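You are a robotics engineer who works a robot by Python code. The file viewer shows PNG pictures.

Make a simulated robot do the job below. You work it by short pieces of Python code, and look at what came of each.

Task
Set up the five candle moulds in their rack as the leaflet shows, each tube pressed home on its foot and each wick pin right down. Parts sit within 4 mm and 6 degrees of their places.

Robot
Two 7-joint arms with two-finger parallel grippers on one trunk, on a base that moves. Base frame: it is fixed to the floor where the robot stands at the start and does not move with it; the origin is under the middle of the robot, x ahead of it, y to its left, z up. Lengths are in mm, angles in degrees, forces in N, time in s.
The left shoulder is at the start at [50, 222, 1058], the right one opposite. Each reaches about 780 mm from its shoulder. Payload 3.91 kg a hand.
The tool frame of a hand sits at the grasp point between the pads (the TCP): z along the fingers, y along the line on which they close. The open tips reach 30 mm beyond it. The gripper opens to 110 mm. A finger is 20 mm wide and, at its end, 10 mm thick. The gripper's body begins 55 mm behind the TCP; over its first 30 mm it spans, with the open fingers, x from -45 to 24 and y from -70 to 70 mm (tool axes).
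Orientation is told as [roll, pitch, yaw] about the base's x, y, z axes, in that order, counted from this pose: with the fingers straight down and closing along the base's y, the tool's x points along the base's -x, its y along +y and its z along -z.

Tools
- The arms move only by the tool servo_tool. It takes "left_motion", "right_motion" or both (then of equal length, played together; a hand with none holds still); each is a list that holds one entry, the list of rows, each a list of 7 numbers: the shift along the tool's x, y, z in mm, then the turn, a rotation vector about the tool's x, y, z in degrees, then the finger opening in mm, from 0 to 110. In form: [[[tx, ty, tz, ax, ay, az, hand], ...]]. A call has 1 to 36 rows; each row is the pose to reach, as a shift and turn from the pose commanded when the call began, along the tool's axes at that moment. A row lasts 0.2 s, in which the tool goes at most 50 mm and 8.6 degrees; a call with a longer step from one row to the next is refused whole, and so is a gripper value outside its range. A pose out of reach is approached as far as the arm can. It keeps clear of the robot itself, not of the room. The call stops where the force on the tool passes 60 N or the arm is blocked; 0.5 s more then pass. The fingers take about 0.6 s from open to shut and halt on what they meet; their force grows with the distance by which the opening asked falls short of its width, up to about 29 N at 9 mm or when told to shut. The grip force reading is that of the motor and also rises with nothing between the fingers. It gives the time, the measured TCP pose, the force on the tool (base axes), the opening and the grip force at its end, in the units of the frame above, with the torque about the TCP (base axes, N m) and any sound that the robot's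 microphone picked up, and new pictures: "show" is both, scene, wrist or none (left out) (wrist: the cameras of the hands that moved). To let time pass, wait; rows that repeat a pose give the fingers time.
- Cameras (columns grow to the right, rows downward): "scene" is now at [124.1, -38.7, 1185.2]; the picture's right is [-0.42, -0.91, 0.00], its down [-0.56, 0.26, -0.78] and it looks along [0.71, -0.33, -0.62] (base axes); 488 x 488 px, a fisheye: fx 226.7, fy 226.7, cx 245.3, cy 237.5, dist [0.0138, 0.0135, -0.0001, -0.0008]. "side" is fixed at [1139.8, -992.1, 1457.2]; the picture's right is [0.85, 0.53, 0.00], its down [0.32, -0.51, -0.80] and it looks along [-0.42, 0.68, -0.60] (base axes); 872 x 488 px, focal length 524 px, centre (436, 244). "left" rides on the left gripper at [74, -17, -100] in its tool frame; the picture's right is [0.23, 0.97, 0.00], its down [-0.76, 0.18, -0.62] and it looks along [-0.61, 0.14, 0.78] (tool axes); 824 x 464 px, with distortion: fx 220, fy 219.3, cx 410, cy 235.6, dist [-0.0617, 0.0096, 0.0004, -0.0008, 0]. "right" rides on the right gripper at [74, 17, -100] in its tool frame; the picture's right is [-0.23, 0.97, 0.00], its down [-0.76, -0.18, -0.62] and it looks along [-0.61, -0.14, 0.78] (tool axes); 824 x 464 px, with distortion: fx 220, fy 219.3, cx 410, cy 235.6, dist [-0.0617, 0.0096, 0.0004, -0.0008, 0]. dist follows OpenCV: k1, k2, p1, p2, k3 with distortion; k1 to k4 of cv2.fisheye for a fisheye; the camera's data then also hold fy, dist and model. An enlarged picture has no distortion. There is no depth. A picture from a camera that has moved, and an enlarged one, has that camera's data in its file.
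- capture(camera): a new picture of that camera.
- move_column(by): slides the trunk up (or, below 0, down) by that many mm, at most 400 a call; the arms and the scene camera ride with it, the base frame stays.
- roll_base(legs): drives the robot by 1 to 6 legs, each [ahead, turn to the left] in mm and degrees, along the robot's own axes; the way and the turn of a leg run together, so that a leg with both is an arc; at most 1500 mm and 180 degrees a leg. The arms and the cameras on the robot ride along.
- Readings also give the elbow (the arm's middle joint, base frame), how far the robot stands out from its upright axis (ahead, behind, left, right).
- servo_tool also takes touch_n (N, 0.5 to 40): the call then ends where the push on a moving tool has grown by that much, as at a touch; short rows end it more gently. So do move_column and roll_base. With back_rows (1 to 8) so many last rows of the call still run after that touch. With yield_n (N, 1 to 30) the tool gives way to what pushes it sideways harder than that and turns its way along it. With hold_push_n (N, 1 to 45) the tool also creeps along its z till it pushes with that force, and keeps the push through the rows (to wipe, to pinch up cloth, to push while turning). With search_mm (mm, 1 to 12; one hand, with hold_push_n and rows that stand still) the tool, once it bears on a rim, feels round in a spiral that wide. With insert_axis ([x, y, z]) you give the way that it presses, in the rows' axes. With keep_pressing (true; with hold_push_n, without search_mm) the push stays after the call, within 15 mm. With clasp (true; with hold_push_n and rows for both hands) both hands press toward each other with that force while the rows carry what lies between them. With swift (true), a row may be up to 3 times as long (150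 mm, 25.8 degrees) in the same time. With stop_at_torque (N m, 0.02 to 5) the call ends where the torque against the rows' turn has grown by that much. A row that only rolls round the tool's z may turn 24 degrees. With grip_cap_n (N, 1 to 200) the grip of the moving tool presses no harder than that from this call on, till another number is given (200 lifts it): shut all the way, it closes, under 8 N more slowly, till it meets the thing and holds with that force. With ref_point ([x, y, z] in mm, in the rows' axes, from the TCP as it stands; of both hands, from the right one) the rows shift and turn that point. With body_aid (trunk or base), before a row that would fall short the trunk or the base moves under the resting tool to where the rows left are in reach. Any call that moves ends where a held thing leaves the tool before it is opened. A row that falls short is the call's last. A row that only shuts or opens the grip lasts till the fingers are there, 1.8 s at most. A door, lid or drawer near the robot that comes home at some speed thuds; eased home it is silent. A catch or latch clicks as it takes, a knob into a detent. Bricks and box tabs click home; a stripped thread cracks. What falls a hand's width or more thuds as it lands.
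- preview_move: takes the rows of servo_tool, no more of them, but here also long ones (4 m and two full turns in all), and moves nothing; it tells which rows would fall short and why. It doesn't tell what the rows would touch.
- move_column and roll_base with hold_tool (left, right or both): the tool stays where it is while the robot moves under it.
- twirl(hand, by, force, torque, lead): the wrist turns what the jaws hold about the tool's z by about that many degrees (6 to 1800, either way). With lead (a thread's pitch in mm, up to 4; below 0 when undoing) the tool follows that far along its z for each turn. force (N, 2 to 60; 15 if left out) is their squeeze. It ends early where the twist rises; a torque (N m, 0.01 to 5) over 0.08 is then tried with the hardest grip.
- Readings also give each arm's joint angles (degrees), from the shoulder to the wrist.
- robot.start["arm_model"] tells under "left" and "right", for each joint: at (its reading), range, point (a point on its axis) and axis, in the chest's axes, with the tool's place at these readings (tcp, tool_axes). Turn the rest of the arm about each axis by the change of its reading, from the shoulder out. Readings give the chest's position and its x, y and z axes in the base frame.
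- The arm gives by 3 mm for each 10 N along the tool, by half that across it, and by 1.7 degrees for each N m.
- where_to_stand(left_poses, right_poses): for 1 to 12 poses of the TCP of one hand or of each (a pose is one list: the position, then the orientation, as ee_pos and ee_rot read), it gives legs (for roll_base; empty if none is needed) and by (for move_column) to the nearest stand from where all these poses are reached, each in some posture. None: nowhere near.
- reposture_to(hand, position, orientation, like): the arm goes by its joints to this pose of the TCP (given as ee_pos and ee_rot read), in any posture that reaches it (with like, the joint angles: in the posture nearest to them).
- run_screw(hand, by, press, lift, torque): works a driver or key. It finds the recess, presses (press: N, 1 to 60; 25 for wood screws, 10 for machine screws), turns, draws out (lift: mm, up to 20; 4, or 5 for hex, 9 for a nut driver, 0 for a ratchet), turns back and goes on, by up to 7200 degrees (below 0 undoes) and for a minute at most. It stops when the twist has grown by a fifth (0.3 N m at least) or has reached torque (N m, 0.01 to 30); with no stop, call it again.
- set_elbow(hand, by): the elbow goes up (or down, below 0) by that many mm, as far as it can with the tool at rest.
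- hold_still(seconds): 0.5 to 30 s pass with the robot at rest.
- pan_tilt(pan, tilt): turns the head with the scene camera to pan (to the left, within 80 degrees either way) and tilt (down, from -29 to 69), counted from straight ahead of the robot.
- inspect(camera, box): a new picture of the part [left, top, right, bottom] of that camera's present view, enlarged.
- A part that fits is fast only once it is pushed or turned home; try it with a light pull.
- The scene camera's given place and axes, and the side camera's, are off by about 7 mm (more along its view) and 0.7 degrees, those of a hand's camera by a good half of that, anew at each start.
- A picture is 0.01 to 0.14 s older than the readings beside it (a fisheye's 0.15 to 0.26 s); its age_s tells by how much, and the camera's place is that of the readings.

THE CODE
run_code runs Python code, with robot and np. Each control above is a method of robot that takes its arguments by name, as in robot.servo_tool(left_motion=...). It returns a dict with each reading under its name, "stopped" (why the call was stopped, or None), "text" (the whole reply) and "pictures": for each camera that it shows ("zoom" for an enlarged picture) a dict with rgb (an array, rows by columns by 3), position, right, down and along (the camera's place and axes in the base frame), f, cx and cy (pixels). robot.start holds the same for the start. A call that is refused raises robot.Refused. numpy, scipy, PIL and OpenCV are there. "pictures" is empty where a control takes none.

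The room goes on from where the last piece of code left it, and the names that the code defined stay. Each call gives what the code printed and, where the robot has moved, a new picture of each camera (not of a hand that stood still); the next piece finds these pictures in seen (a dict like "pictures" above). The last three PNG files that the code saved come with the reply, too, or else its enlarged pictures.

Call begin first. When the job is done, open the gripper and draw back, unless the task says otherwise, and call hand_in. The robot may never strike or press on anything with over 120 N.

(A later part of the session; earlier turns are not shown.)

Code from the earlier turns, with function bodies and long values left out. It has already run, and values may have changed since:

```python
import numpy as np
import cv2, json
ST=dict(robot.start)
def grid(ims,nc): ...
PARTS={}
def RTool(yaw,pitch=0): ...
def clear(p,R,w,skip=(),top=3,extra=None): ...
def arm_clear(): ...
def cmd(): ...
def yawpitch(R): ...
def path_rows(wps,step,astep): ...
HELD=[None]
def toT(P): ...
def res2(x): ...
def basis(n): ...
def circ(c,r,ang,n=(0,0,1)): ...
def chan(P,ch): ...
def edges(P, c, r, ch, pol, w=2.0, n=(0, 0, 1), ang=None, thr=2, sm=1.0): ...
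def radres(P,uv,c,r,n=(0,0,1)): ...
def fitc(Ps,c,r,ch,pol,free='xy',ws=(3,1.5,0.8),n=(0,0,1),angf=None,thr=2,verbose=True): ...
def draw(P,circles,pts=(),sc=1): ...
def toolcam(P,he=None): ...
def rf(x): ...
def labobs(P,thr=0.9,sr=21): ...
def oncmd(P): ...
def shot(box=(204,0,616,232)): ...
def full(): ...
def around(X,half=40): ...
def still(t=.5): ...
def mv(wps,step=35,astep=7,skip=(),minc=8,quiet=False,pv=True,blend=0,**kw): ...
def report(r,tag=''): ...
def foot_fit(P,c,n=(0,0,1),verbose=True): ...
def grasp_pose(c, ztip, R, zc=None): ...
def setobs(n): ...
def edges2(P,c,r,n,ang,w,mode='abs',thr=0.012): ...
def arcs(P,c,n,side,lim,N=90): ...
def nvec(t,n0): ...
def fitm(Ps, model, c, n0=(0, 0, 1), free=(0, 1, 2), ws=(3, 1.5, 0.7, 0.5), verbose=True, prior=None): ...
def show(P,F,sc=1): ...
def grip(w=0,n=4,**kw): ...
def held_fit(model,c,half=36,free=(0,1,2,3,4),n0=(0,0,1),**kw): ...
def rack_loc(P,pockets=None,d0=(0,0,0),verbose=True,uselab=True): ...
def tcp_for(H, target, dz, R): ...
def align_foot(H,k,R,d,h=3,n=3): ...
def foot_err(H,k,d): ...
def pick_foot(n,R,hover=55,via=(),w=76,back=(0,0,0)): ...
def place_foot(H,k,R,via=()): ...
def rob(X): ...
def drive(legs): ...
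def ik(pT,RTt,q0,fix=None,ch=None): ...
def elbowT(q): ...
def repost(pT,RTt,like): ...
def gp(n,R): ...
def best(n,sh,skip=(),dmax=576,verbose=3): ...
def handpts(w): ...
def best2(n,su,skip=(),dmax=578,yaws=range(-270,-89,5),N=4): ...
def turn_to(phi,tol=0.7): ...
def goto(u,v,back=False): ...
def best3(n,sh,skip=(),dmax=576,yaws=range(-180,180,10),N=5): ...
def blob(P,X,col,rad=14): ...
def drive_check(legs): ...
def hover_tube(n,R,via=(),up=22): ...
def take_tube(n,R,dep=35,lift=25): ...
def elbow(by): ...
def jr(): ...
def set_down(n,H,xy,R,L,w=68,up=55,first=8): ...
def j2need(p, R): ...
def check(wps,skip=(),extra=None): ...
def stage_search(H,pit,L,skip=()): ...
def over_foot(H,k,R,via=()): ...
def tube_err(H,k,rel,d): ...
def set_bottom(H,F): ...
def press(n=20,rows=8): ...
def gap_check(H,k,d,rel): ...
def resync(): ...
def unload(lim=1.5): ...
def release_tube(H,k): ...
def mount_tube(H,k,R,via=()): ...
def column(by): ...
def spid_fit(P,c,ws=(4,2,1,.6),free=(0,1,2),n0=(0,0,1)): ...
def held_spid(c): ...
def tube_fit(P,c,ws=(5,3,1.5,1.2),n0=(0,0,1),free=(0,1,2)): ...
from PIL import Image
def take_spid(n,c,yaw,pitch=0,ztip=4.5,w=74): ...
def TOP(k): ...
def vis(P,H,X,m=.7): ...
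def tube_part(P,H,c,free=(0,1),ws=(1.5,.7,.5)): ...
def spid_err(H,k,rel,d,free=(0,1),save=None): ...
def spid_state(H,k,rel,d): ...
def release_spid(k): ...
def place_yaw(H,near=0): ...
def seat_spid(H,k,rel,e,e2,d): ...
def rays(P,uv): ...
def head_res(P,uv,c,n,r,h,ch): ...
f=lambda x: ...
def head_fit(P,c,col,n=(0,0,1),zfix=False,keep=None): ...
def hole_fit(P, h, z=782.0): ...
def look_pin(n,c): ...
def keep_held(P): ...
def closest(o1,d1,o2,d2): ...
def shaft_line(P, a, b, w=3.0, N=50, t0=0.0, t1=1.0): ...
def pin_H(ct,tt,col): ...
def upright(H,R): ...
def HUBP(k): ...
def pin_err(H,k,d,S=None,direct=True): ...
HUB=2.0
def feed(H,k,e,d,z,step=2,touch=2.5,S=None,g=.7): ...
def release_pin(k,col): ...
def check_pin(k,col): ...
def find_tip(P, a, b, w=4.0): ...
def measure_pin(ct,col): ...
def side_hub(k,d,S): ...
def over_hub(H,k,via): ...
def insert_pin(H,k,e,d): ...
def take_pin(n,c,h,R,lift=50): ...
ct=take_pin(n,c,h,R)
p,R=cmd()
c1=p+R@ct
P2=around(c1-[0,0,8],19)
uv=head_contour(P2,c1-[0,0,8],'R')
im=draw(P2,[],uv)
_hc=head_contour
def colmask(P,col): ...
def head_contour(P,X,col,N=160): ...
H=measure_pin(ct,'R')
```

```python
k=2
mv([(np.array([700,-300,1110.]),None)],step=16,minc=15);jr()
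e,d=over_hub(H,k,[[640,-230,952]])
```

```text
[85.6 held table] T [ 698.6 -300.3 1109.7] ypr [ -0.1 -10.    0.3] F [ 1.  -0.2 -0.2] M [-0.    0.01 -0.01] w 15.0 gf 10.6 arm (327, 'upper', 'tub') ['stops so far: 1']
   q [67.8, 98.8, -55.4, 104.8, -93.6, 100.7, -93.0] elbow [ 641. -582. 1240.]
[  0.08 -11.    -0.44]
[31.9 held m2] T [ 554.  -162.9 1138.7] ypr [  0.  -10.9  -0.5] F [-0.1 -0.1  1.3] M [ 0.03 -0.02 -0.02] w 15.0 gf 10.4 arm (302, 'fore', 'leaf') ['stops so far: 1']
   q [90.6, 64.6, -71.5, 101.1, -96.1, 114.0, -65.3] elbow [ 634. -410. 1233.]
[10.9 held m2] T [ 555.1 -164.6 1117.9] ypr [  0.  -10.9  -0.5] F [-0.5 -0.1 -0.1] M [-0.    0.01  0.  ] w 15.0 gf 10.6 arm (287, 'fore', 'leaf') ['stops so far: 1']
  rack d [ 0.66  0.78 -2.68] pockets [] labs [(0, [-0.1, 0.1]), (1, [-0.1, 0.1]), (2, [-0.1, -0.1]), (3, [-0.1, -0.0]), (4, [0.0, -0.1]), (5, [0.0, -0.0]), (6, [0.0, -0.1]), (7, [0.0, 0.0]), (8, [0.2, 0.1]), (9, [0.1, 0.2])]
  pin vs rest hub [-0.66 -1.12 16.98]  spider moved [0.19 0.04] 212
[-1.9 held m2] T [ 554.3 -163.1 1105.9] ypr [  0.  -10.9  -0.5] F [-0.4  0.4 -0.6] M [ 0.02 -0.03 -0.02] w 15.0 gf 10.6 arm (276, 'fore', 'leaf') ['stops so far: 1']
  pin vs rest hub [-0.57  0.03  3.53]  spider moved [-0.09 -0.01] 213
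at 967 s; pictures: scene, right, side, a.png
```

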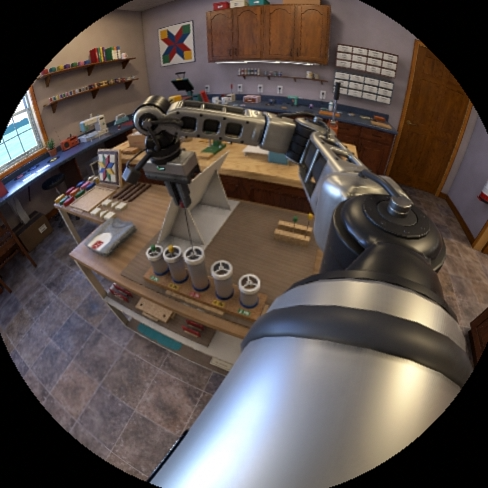

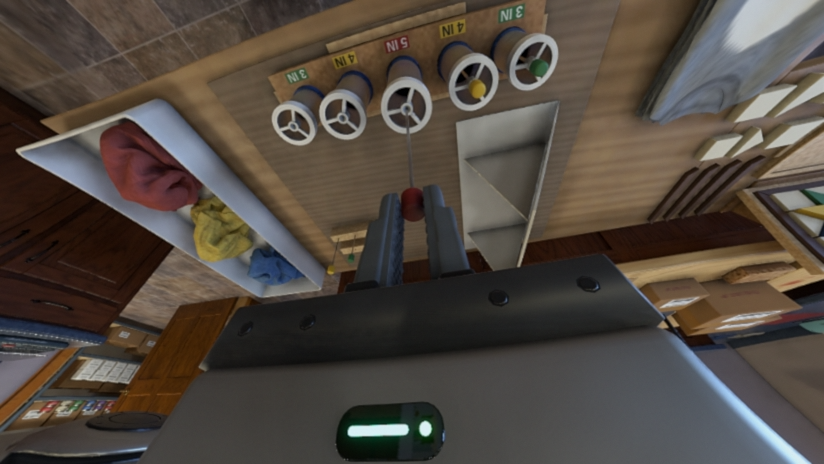

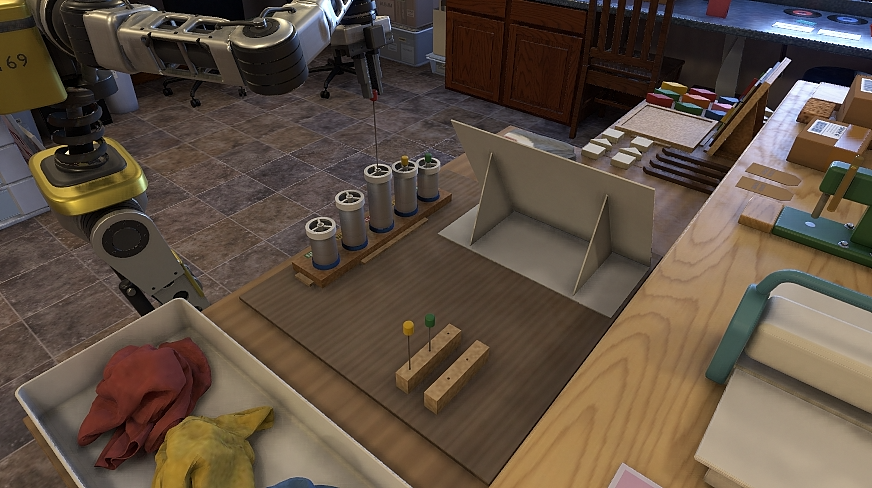

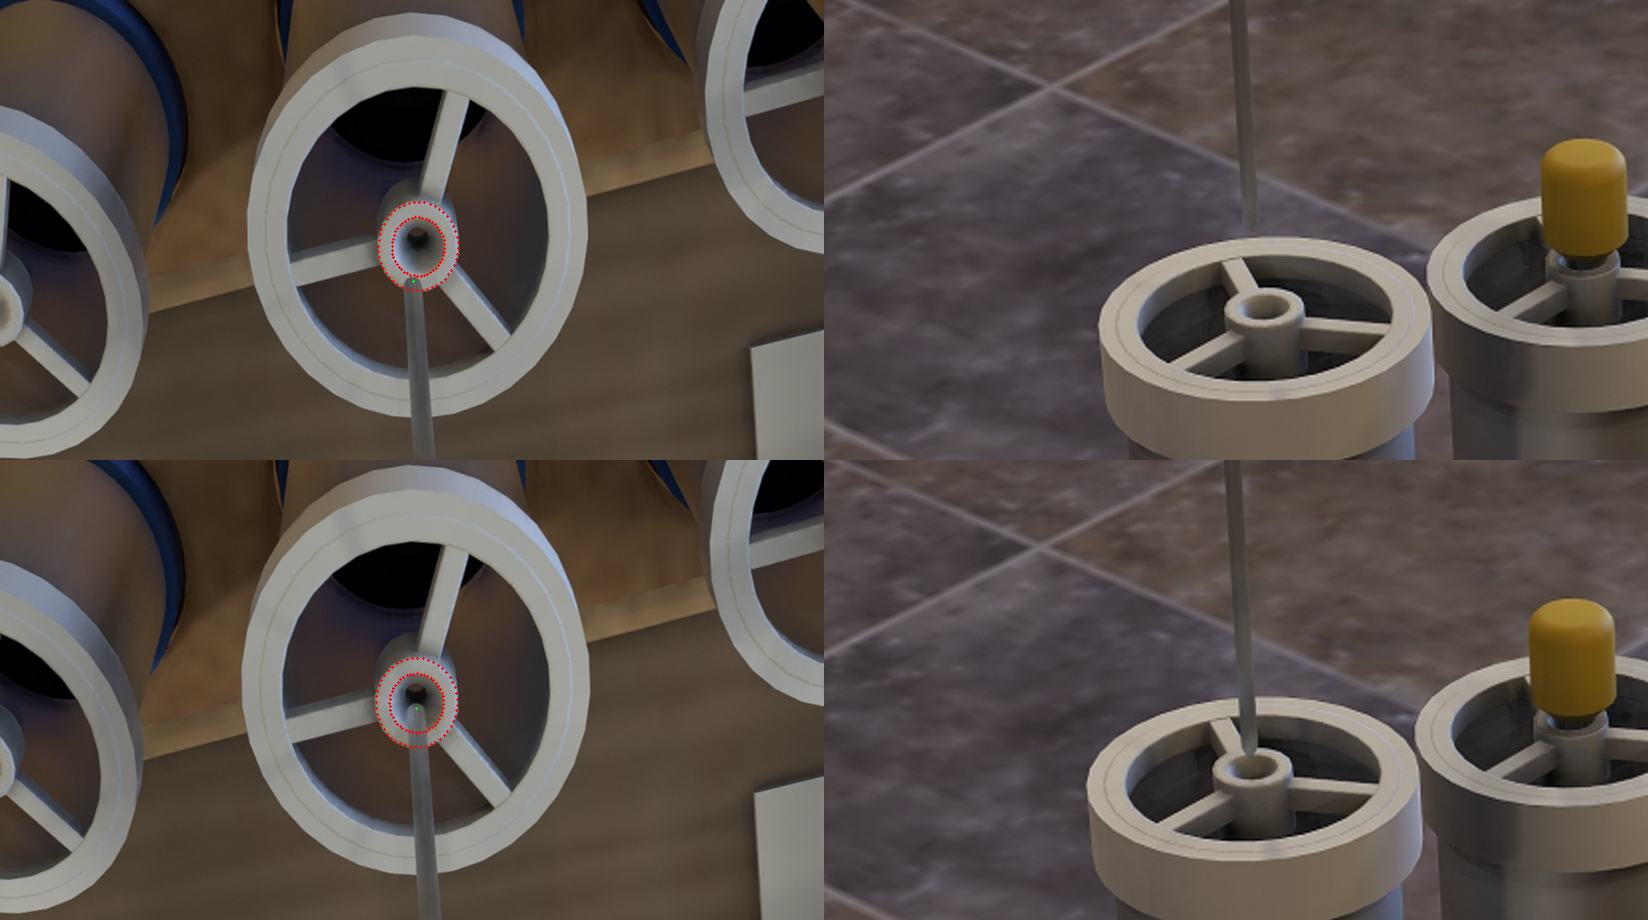

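```python
insert_pin(H,k,e,d)
```

```text
[-23.4 held m2] T [ 556.  -163.4 1083. ] ypr [  0.  -10.9  -0.5] F [-0.5  0.3 -0.4] M [-0.02  0.01  0.01] w 15.0 gf 10.7 arm (258, 'fore', 'leaf') ['stops so far: 1']
  pin vs rest hub [  0.1   -0.25 -17.67]  spider moved [-0.04 -0.21] 213
[-26.8 held m2] T [ 556.  -162.3 1056.9] ypr [ -0.  -11.1  -0.4] F [-0.4  0.1 -0.3] M [-0.02  0.08  0.01] w 15.0 gf 10.8 arm (237, 'fore', 'leaf') ['stops so far: 1']
  pin vs rest hub [  1.87   1.41 -44.18]  spider moved [1.02 0.65] 205
[-28.5 held m2] T [ 553.1 -163.2 1034.2] ypr [ -0.  -11.1  -0.4] F [-0.1  0.6 -0.3] M [ 0.02 -0.02 -0.03] w 14.9 gf 10.8 arm (220, 'fore', 'leaf') ['stops so far: 1']
  pin vs rest hub [  0.75  -0.06 -69.03]  spider moved [ 0.2  -0.15] 190
[-28.6 held m2] T [ 552.8 -163.4 1007.7] ypr [ -0.  -11.1  -0.4] F [ 0.2  0.2 -0.1] M [ 0.03  0.03 -0.02] w 14.9 gf 10.9 arm (202, 'fore', 'leaf') ['stops so far: 1']
  pin vs rest hub [ -0.35   0.7  -93.56]  spider moved [-0.21 -0.16] 186
[-28.8 held m2] T [ 554.  -164.6  983.3] ypr [  0.1 -11.3  -0.3] F [-1.  -0.7  0.3] M [ 0.    0.   -0.01] w 14.9 gf 10.5 arm (187, 'fore', 'leaf') ['stops so far: 1']
  pin vs rest hub [  -0.      0.02 -118.68]  spider moved [0.21 0.04] 159
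[-28.8 held m2] T [ 553.3 -163.   968.6] ypr [  0.  -11.3  -0.3] F [0.7 0.6 0.3] M [0.06 0.04 0.01] w 14.9 gf 10.5 arm (178, 'fore', 'leaf') ['stops so far: 1', "stopped in row 14 (right hand): the force on the tool changed by as much as was asked; the commanded pose now lies on the row's line, as far along as "]
  pin vs rest hub [   0.58    0.76 -132.31]  spider moved [1.07 0.32] 135
Traceback (most recent call last):
  File "code144", line 1, in <module>
    insert_pin(H,k,e,d)
    ~~~~~~~~~~^^^^^^^^^
  File "code137", line 11, in insert_pin
    Image.fromarray(grid(S,2)).save('a.png');assert not r['stopped']
                                                    ^^^^^^^^^^^^^^^^
AssertionError
at 989 s; pictures: scene, right, side, a.png
```

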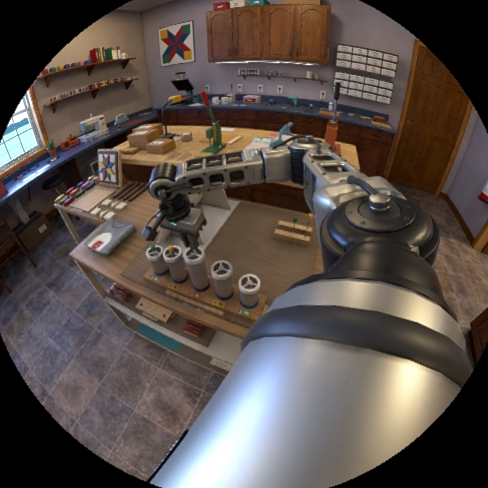

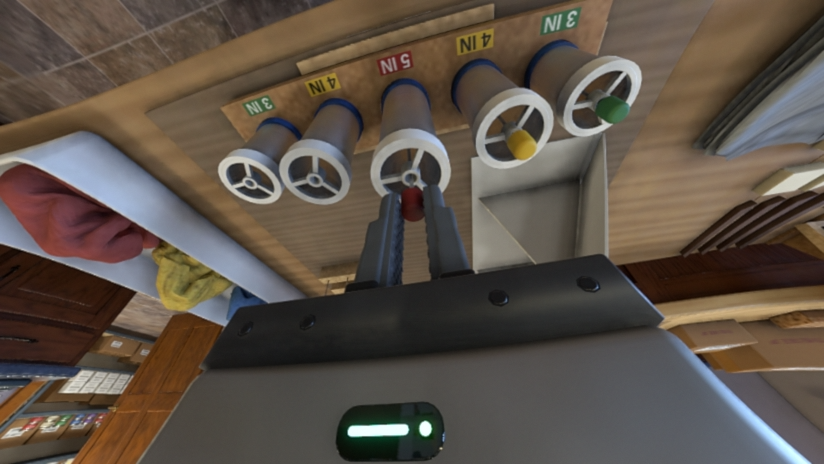

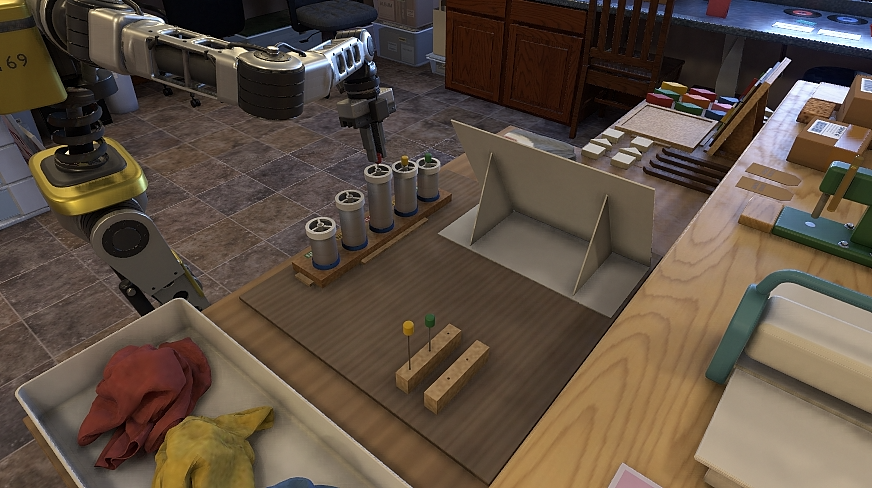

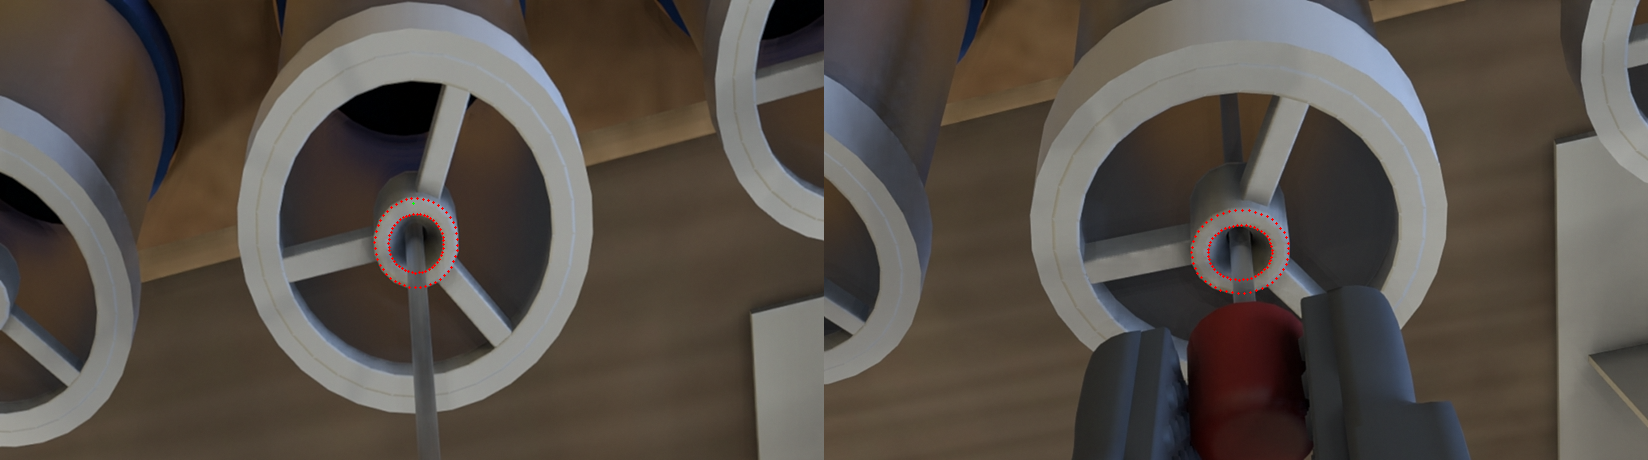

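```python
S=[];full=H['L']-22.8
e,sd,d=pin_err(H,k,d)
r,e,sd,d=feed(H,k,np.r_[(e+sd)[:2]/2,e[2]],d,-(full-6),.6,5,S=S,g=1);print('head top above ring',(e[2]+H['L']+HUB).round(2))
side_hub(k,d,S);Image.fromarray(grid(S,2)).save('a.png')
```

```text
pin vs rest hub [   0.57    0.92 -132.26]  spider moved [1.05 0.48] 136
[-29.4 held m2] T [ 553.6 -164.2  960.7] ypr [ -0.  -11.4  -0.3] F [-0.4 -0.6 -0.5] M [0.02 0.01 0.  ] w 15.0 gf 10.7 arm (173, 'fore', 'leaf') ['stops so far: 1']
  pin vs rest hub [  -0.62    0.18 -142.42]  spider moved [0.56 0.04] 119
head top above ring 30.53
at 993 s; pictures: scene, right, side, a.png
```

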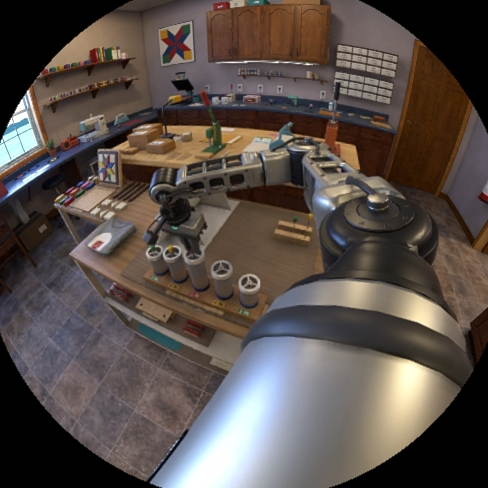

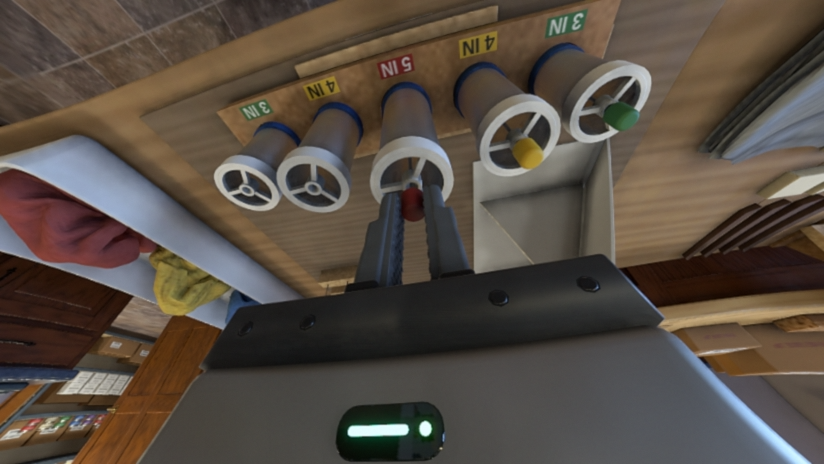

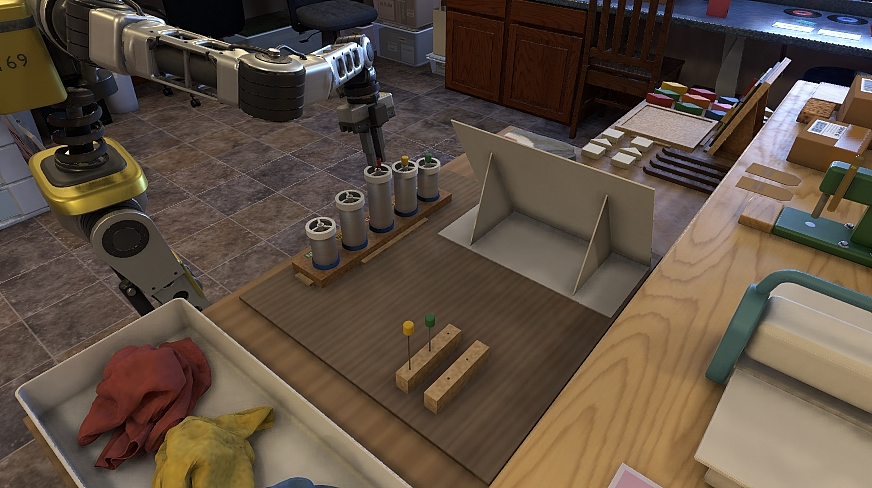

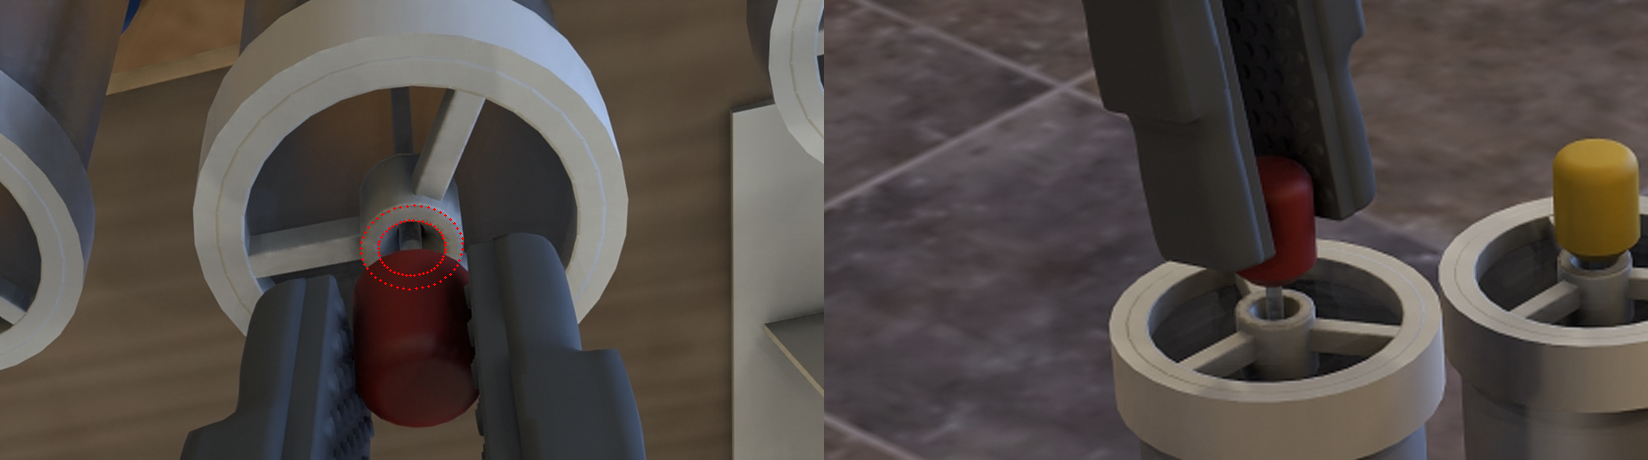

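```python
def finish_pin(H,k,e,d):
    full=H['L']-22.8
    r,e,sd,d=feed(H,k,e,d,-full-8,.7,6,g=0);print('head top above ring',(e[2]+H['L']+HUB).round(2));assert r['stopped'] and e[2]+H['L']+HUB<27.5
    unload();release_pin(k,H['col'])
finish_pin(H,k,e,d)
```

```text
[-29.4 held m2] T [ 553.2 -163.1  955.1] ypr [  0.1 -11.2  -0.3] F [1.1 1.  1.2] M [ 0.    0.   -0.02] w 14.9 gf 10.7 arm (170, 'fore', 'leaf') ['stops so far: 1', "stopped in row 13 (right hand): the force on the tool changed by as much as was asked; the commanded pose now lies on the row's line, as far along as "]
  pin vs rest hub [  -0.4     0.54 -147.66]  spider moved [0.56 0.05] 122
head top above ring 25.29
  unloaded 1.0
[6.4 fing h2] T [ 553.  -164.6  984.7] ypr [  0.1 -11.2  -0.3] F [-0.4  0.5  0.7] M [-0.03 -0.03  0.01] w 29.7 gf 0.0 arm (184, 'fore', 'h2') ['stops so far: 1']
  fit [ 557.3  -163.72  915.18    0.      0.  ] inl 198 / 214 med [-0.07, 0.08]
  head [ 556.46 -163.16  941.3 ] inl 154 / 160
  head top above ring [-0.84  0.56 26.12] ring rel [  2.05   0.94 141.55] [  1.13   0.98 142.22]
at 1002 s; pictures: scene, right, side, a.png
```

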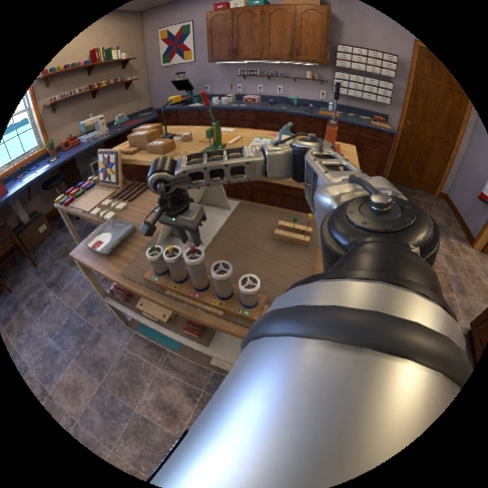

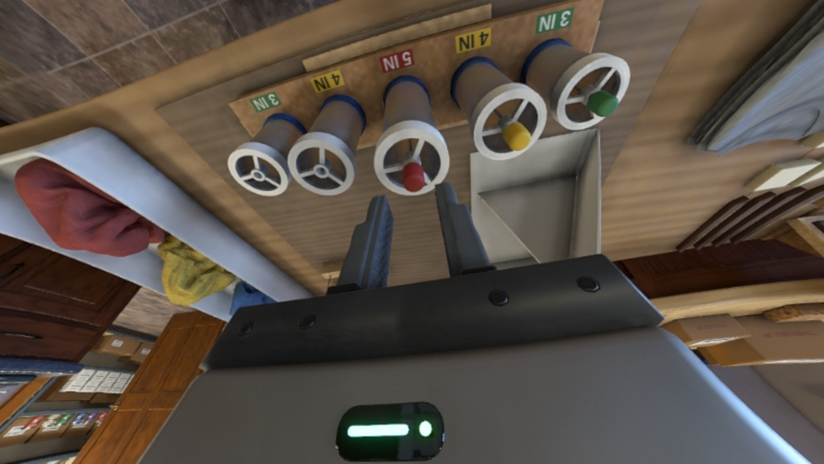

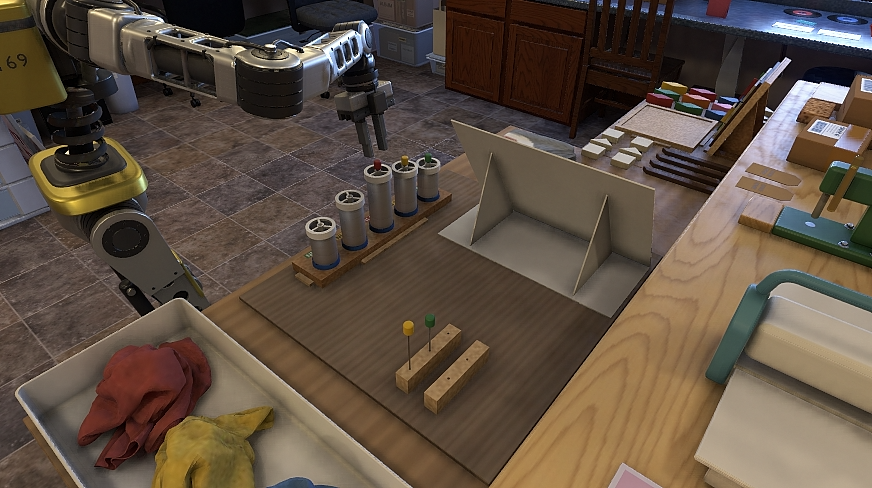

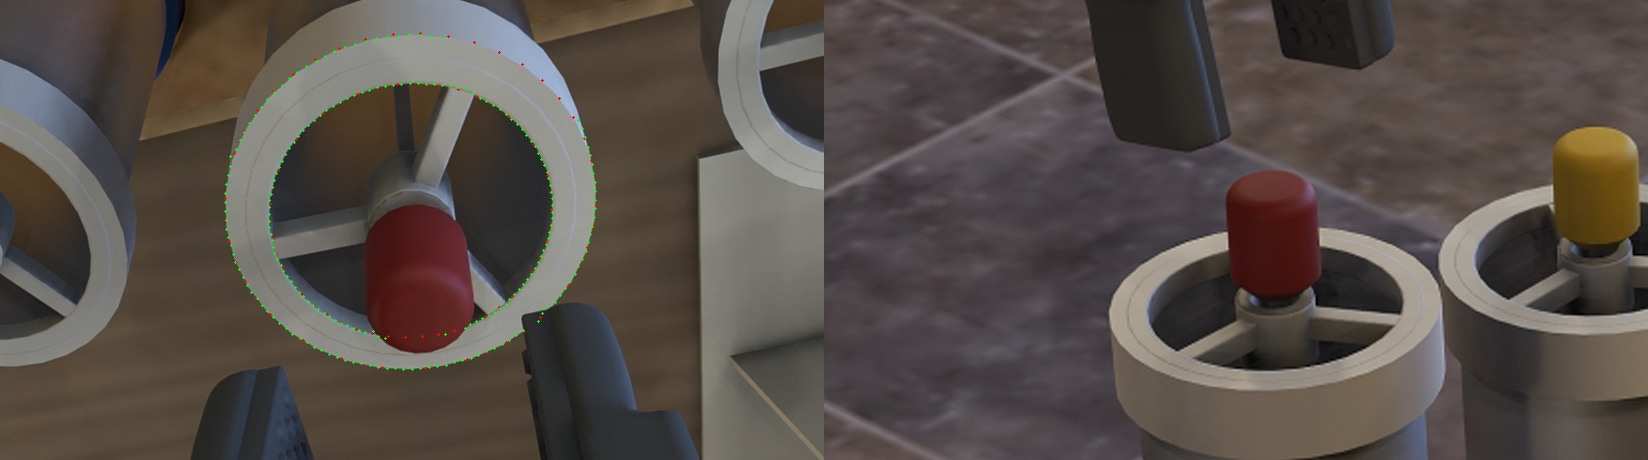

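```python
n='pY1';c=PARTS[n]+[0,-1.8,-1.5];R=RTool(0,-10)
mv([(np.array([553,-165,1010.]),R,32),(np.array([700,-290,1005.]),R)],step=22,minc=10,blend=.4);jr()
mv([(grasp_pose(c,c[2]+50,R,c[2]+50)-[40,0,0],R),(grasp_pose(c,c[2]+30,R,c[2]-8),R),(grasp_pose(c,c[2]+10,R,c[2]-8),R)],step=16,minc=6,blend=.4);jr()
c,h=look_pin(n,c)
```

```text
[29.4 fing h2] T [ 700.8 -289.1 1003.3] ypr [  0.  -10.    0.1] F [0.  0.  0.4] M [0.03 0.   0.02] w 31.6 gf 0.0 arm (249, 'fore', 'h2') ['stops so far: 1']
   q [67.7, 97.1, -77.2, 104.7, -100.0, 80.0, -89.1] elbow [ 643. -573. 1241.]
[8.9 fing pY1] T [ 878.3 -437.8  934.3] ypr [  0.  -10.1   0.1] F [ 0.6 -0.1  0.9] M [-0.    0.03 -0.01] w 31.6 gf 0.0 arm (174, 'fore', 'pY1') ['stops so far: 1']
   q [66.1, 102.2, -97.4, 67.4, -80.1, 56.6, -134.1] elbow [ 636. -600. 1243.]
  head [ 886.63 -436.72  896.17] inl 144 / 160
  hole [ 885.15 -434.    782.  ] width 4.0
at 1009 s; pictures: scene, right, side, a.png
```

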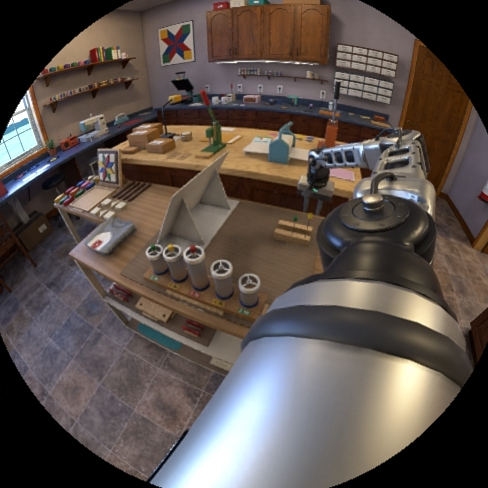

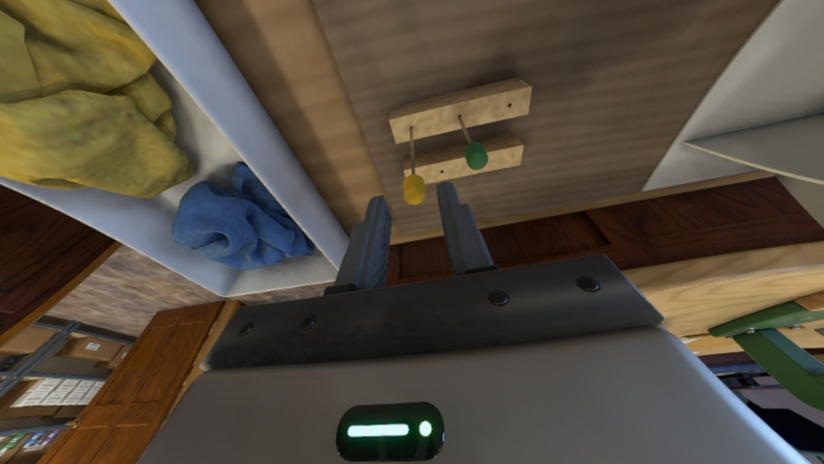

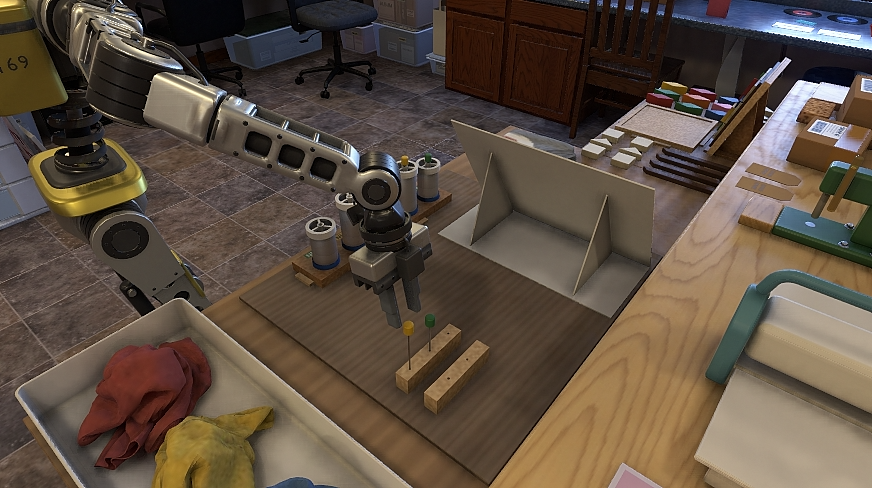

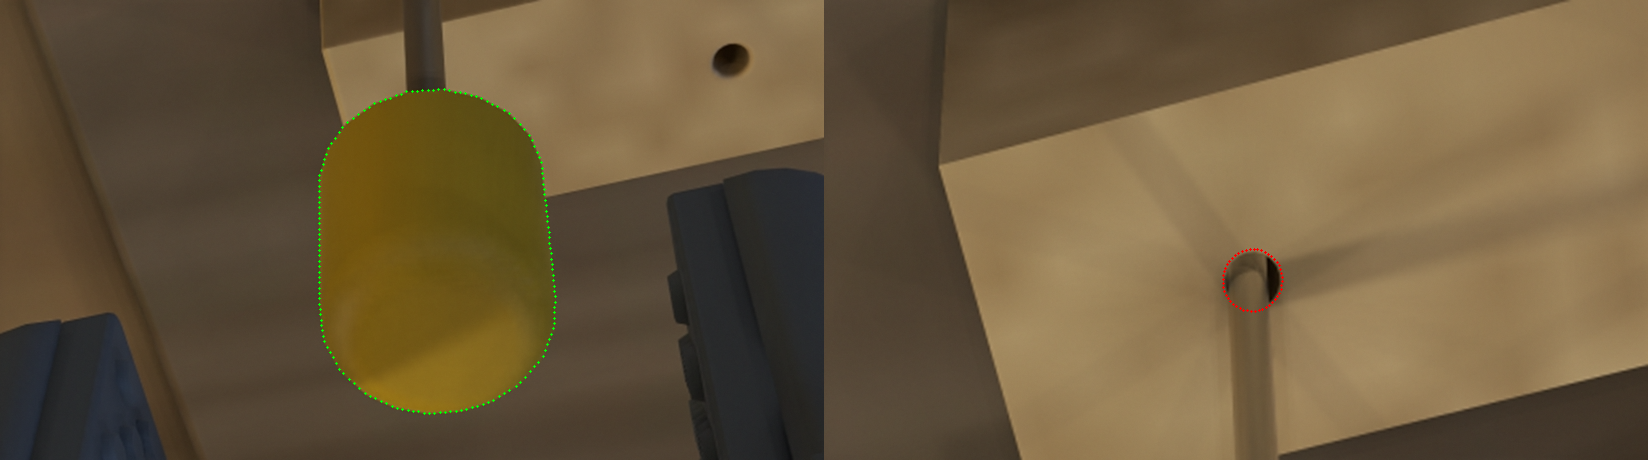

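```python
ct=take_pin(n,c,h,R)
p,R=cmd()
mv([(p+[-10,0,12],None),(p+[-70,10,18],None),(p+[-100,110,22],None)],step=14,minc=10)
H=measure_pin(ct,'Y')
```

```text
[17.4 fing pG1] T [ 881.8 -433.3  911.7] ypr [  0.  -10.1   0.1] F [-0.7  0.2  0.2] M [0.04 0.02 0.01] w 31.6 gf 0.0 arm (151, 'fore', 'pY1') ['stops so far: 1']
[32.2 fing pG1] T [ 881.8 -433.4  911.7] ypr [  0.  -10.1   0.1] F [-0.1 -0.1  0.1] M [-0.    0.02 -0.02] w 14.9 gf 10.6 arm (181, 'fore', 'pG1') ['stops so far: 1']
[36.6 fing pG1] T [ 883.3 -432.6  945.1] ypr [  0.  -10.1   0.1] F [-0.1  0.1  0.4] M [0.01 0.04 0.02] w 14.9 gf 10.7 arm (212, 'fore', 'pG1') ['stops so far: 1']
[58.2 fing pG1] T [ 883.4 -434.7  960.7] ypr [  0.  -10.1   0.1] F [-1.3 -1.  -0.4] M [-0.02 -0.    0.  ] w 14.9 gf 10.7 arm (230, 'fore', 'pG1') ['stops so far: 1']
[24.2 held b1] T [ 783.5 -325.4  982.5] ypr [  0.  -10.1   0.1] F [1.1 0.3 0.1] M [ 0.   -0.01  0.  ] w 14.9 gf 10.7 arm (268, 'fore', 'leaf') ['stops so far: 1']
  head [ 786.79 -324.22  967.32] inl 56 / 60
  head tool [-0.67  0.19 17.28] tip-head [  -4.08   -0.41 -143.2 ] tri [  -4.91   -0.27 -140.86] [  -5.46   -0.97 -141.02] side slope/offset [-0.55 -0.79]
at 1021 s; pictures: scene, right, side, a.png
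```

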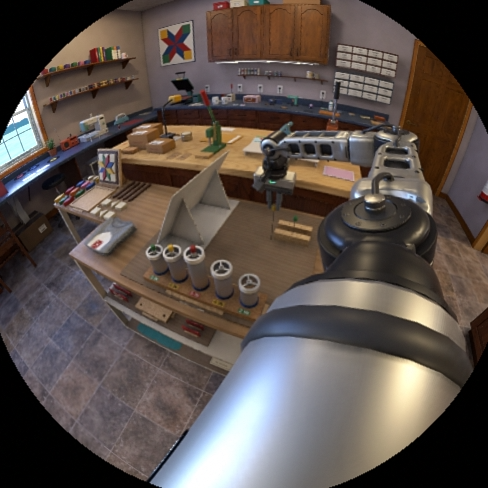

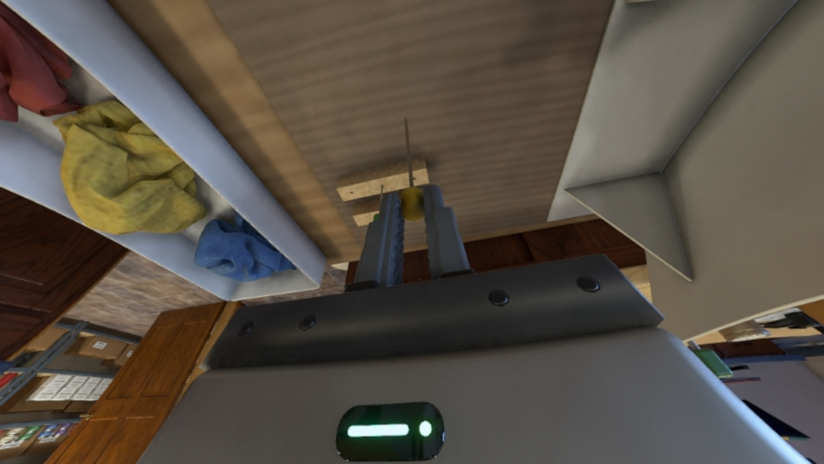

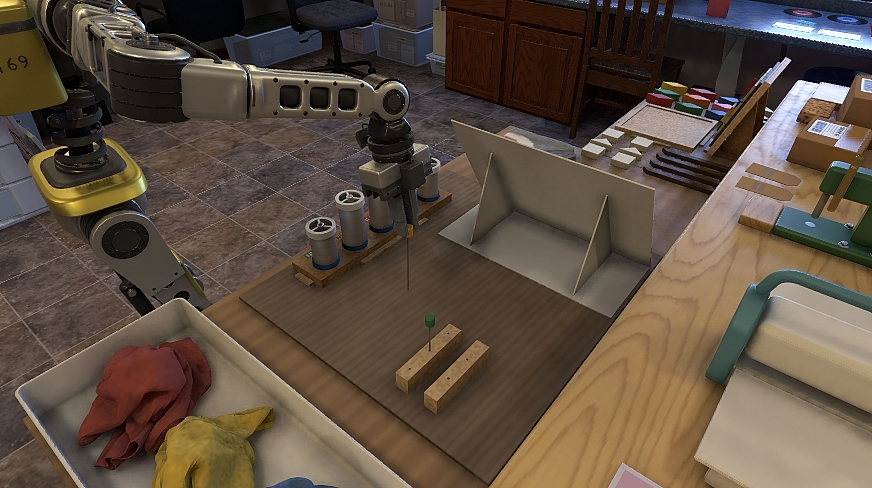

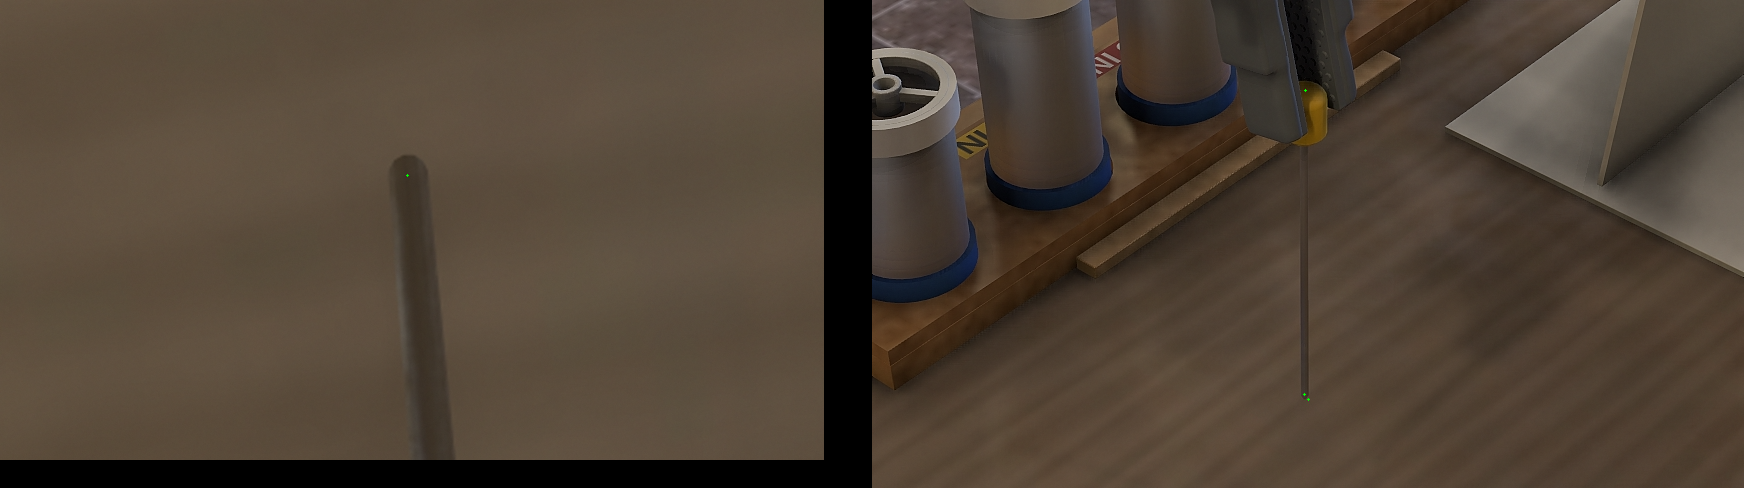

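```python
k=3
e,d=over_hub(H,k,[[720,-300,925],[620,-265,927]])
```

```text
[ -0.03 -11.35   0.17]
[31.5 held m3] T [ 552.4 -247.2 1088.9] ypr [  0.1 -11.5   0.2] F [-0.1 -0.  -0.5] M [-0.05  0.03  0.02] w 14.9 gf 10.8 arm (296, 'fore', 'h2') ['stops so far: 1']
   q [73.8, 81.7, -64.0, 122.8, -96.7, 105.3, -60.3] elbow [ 649. -502. 1225.]
[10.5 held m3] T [ 554.1 -246.7 1064.6] ypr [  0.1 -11.4   0.3] F [-0.  -0.7  0.9] M [-0.02 -0.03  0.02] w 14.9 gf 10.6 arm (273, 'fore', 'h2') ['stops so far: 1']
  rack d [ 0.82 -0.08 -1.45] pockets [] labs [(0, [-0.1, -0.0]), (1, [-0.1, 0.0]), (2, [-0.0, -0.0]), (3, [-0.0, 0.0]), (4, [0.0, -0.0]), (5, [0.1, 0.0]), (6, [0.2, -0.0]), (7, [0.2, 0.0])]
  pin vs rest hub [-0.62  0.64 14.62]  spider moved [ 0.06 -0.01] 221
[-1.0 held m3] T [ 553.7 -247.4 1055.8] ypr [  0.1 -11.4   0.3] F [ 0.3  0.3 -0.9] M [ 0.03  0.   -0.02] w 14.9 gf 10.7 arm (264, 'fore', 'h2') ['stops so far: 1']
  pin vs rest hub [ 0.2  -0.41  4.31]  spider moved [-0.01  0.01] 216
at 1029 s; pictures: scene, right, side, a.png
```

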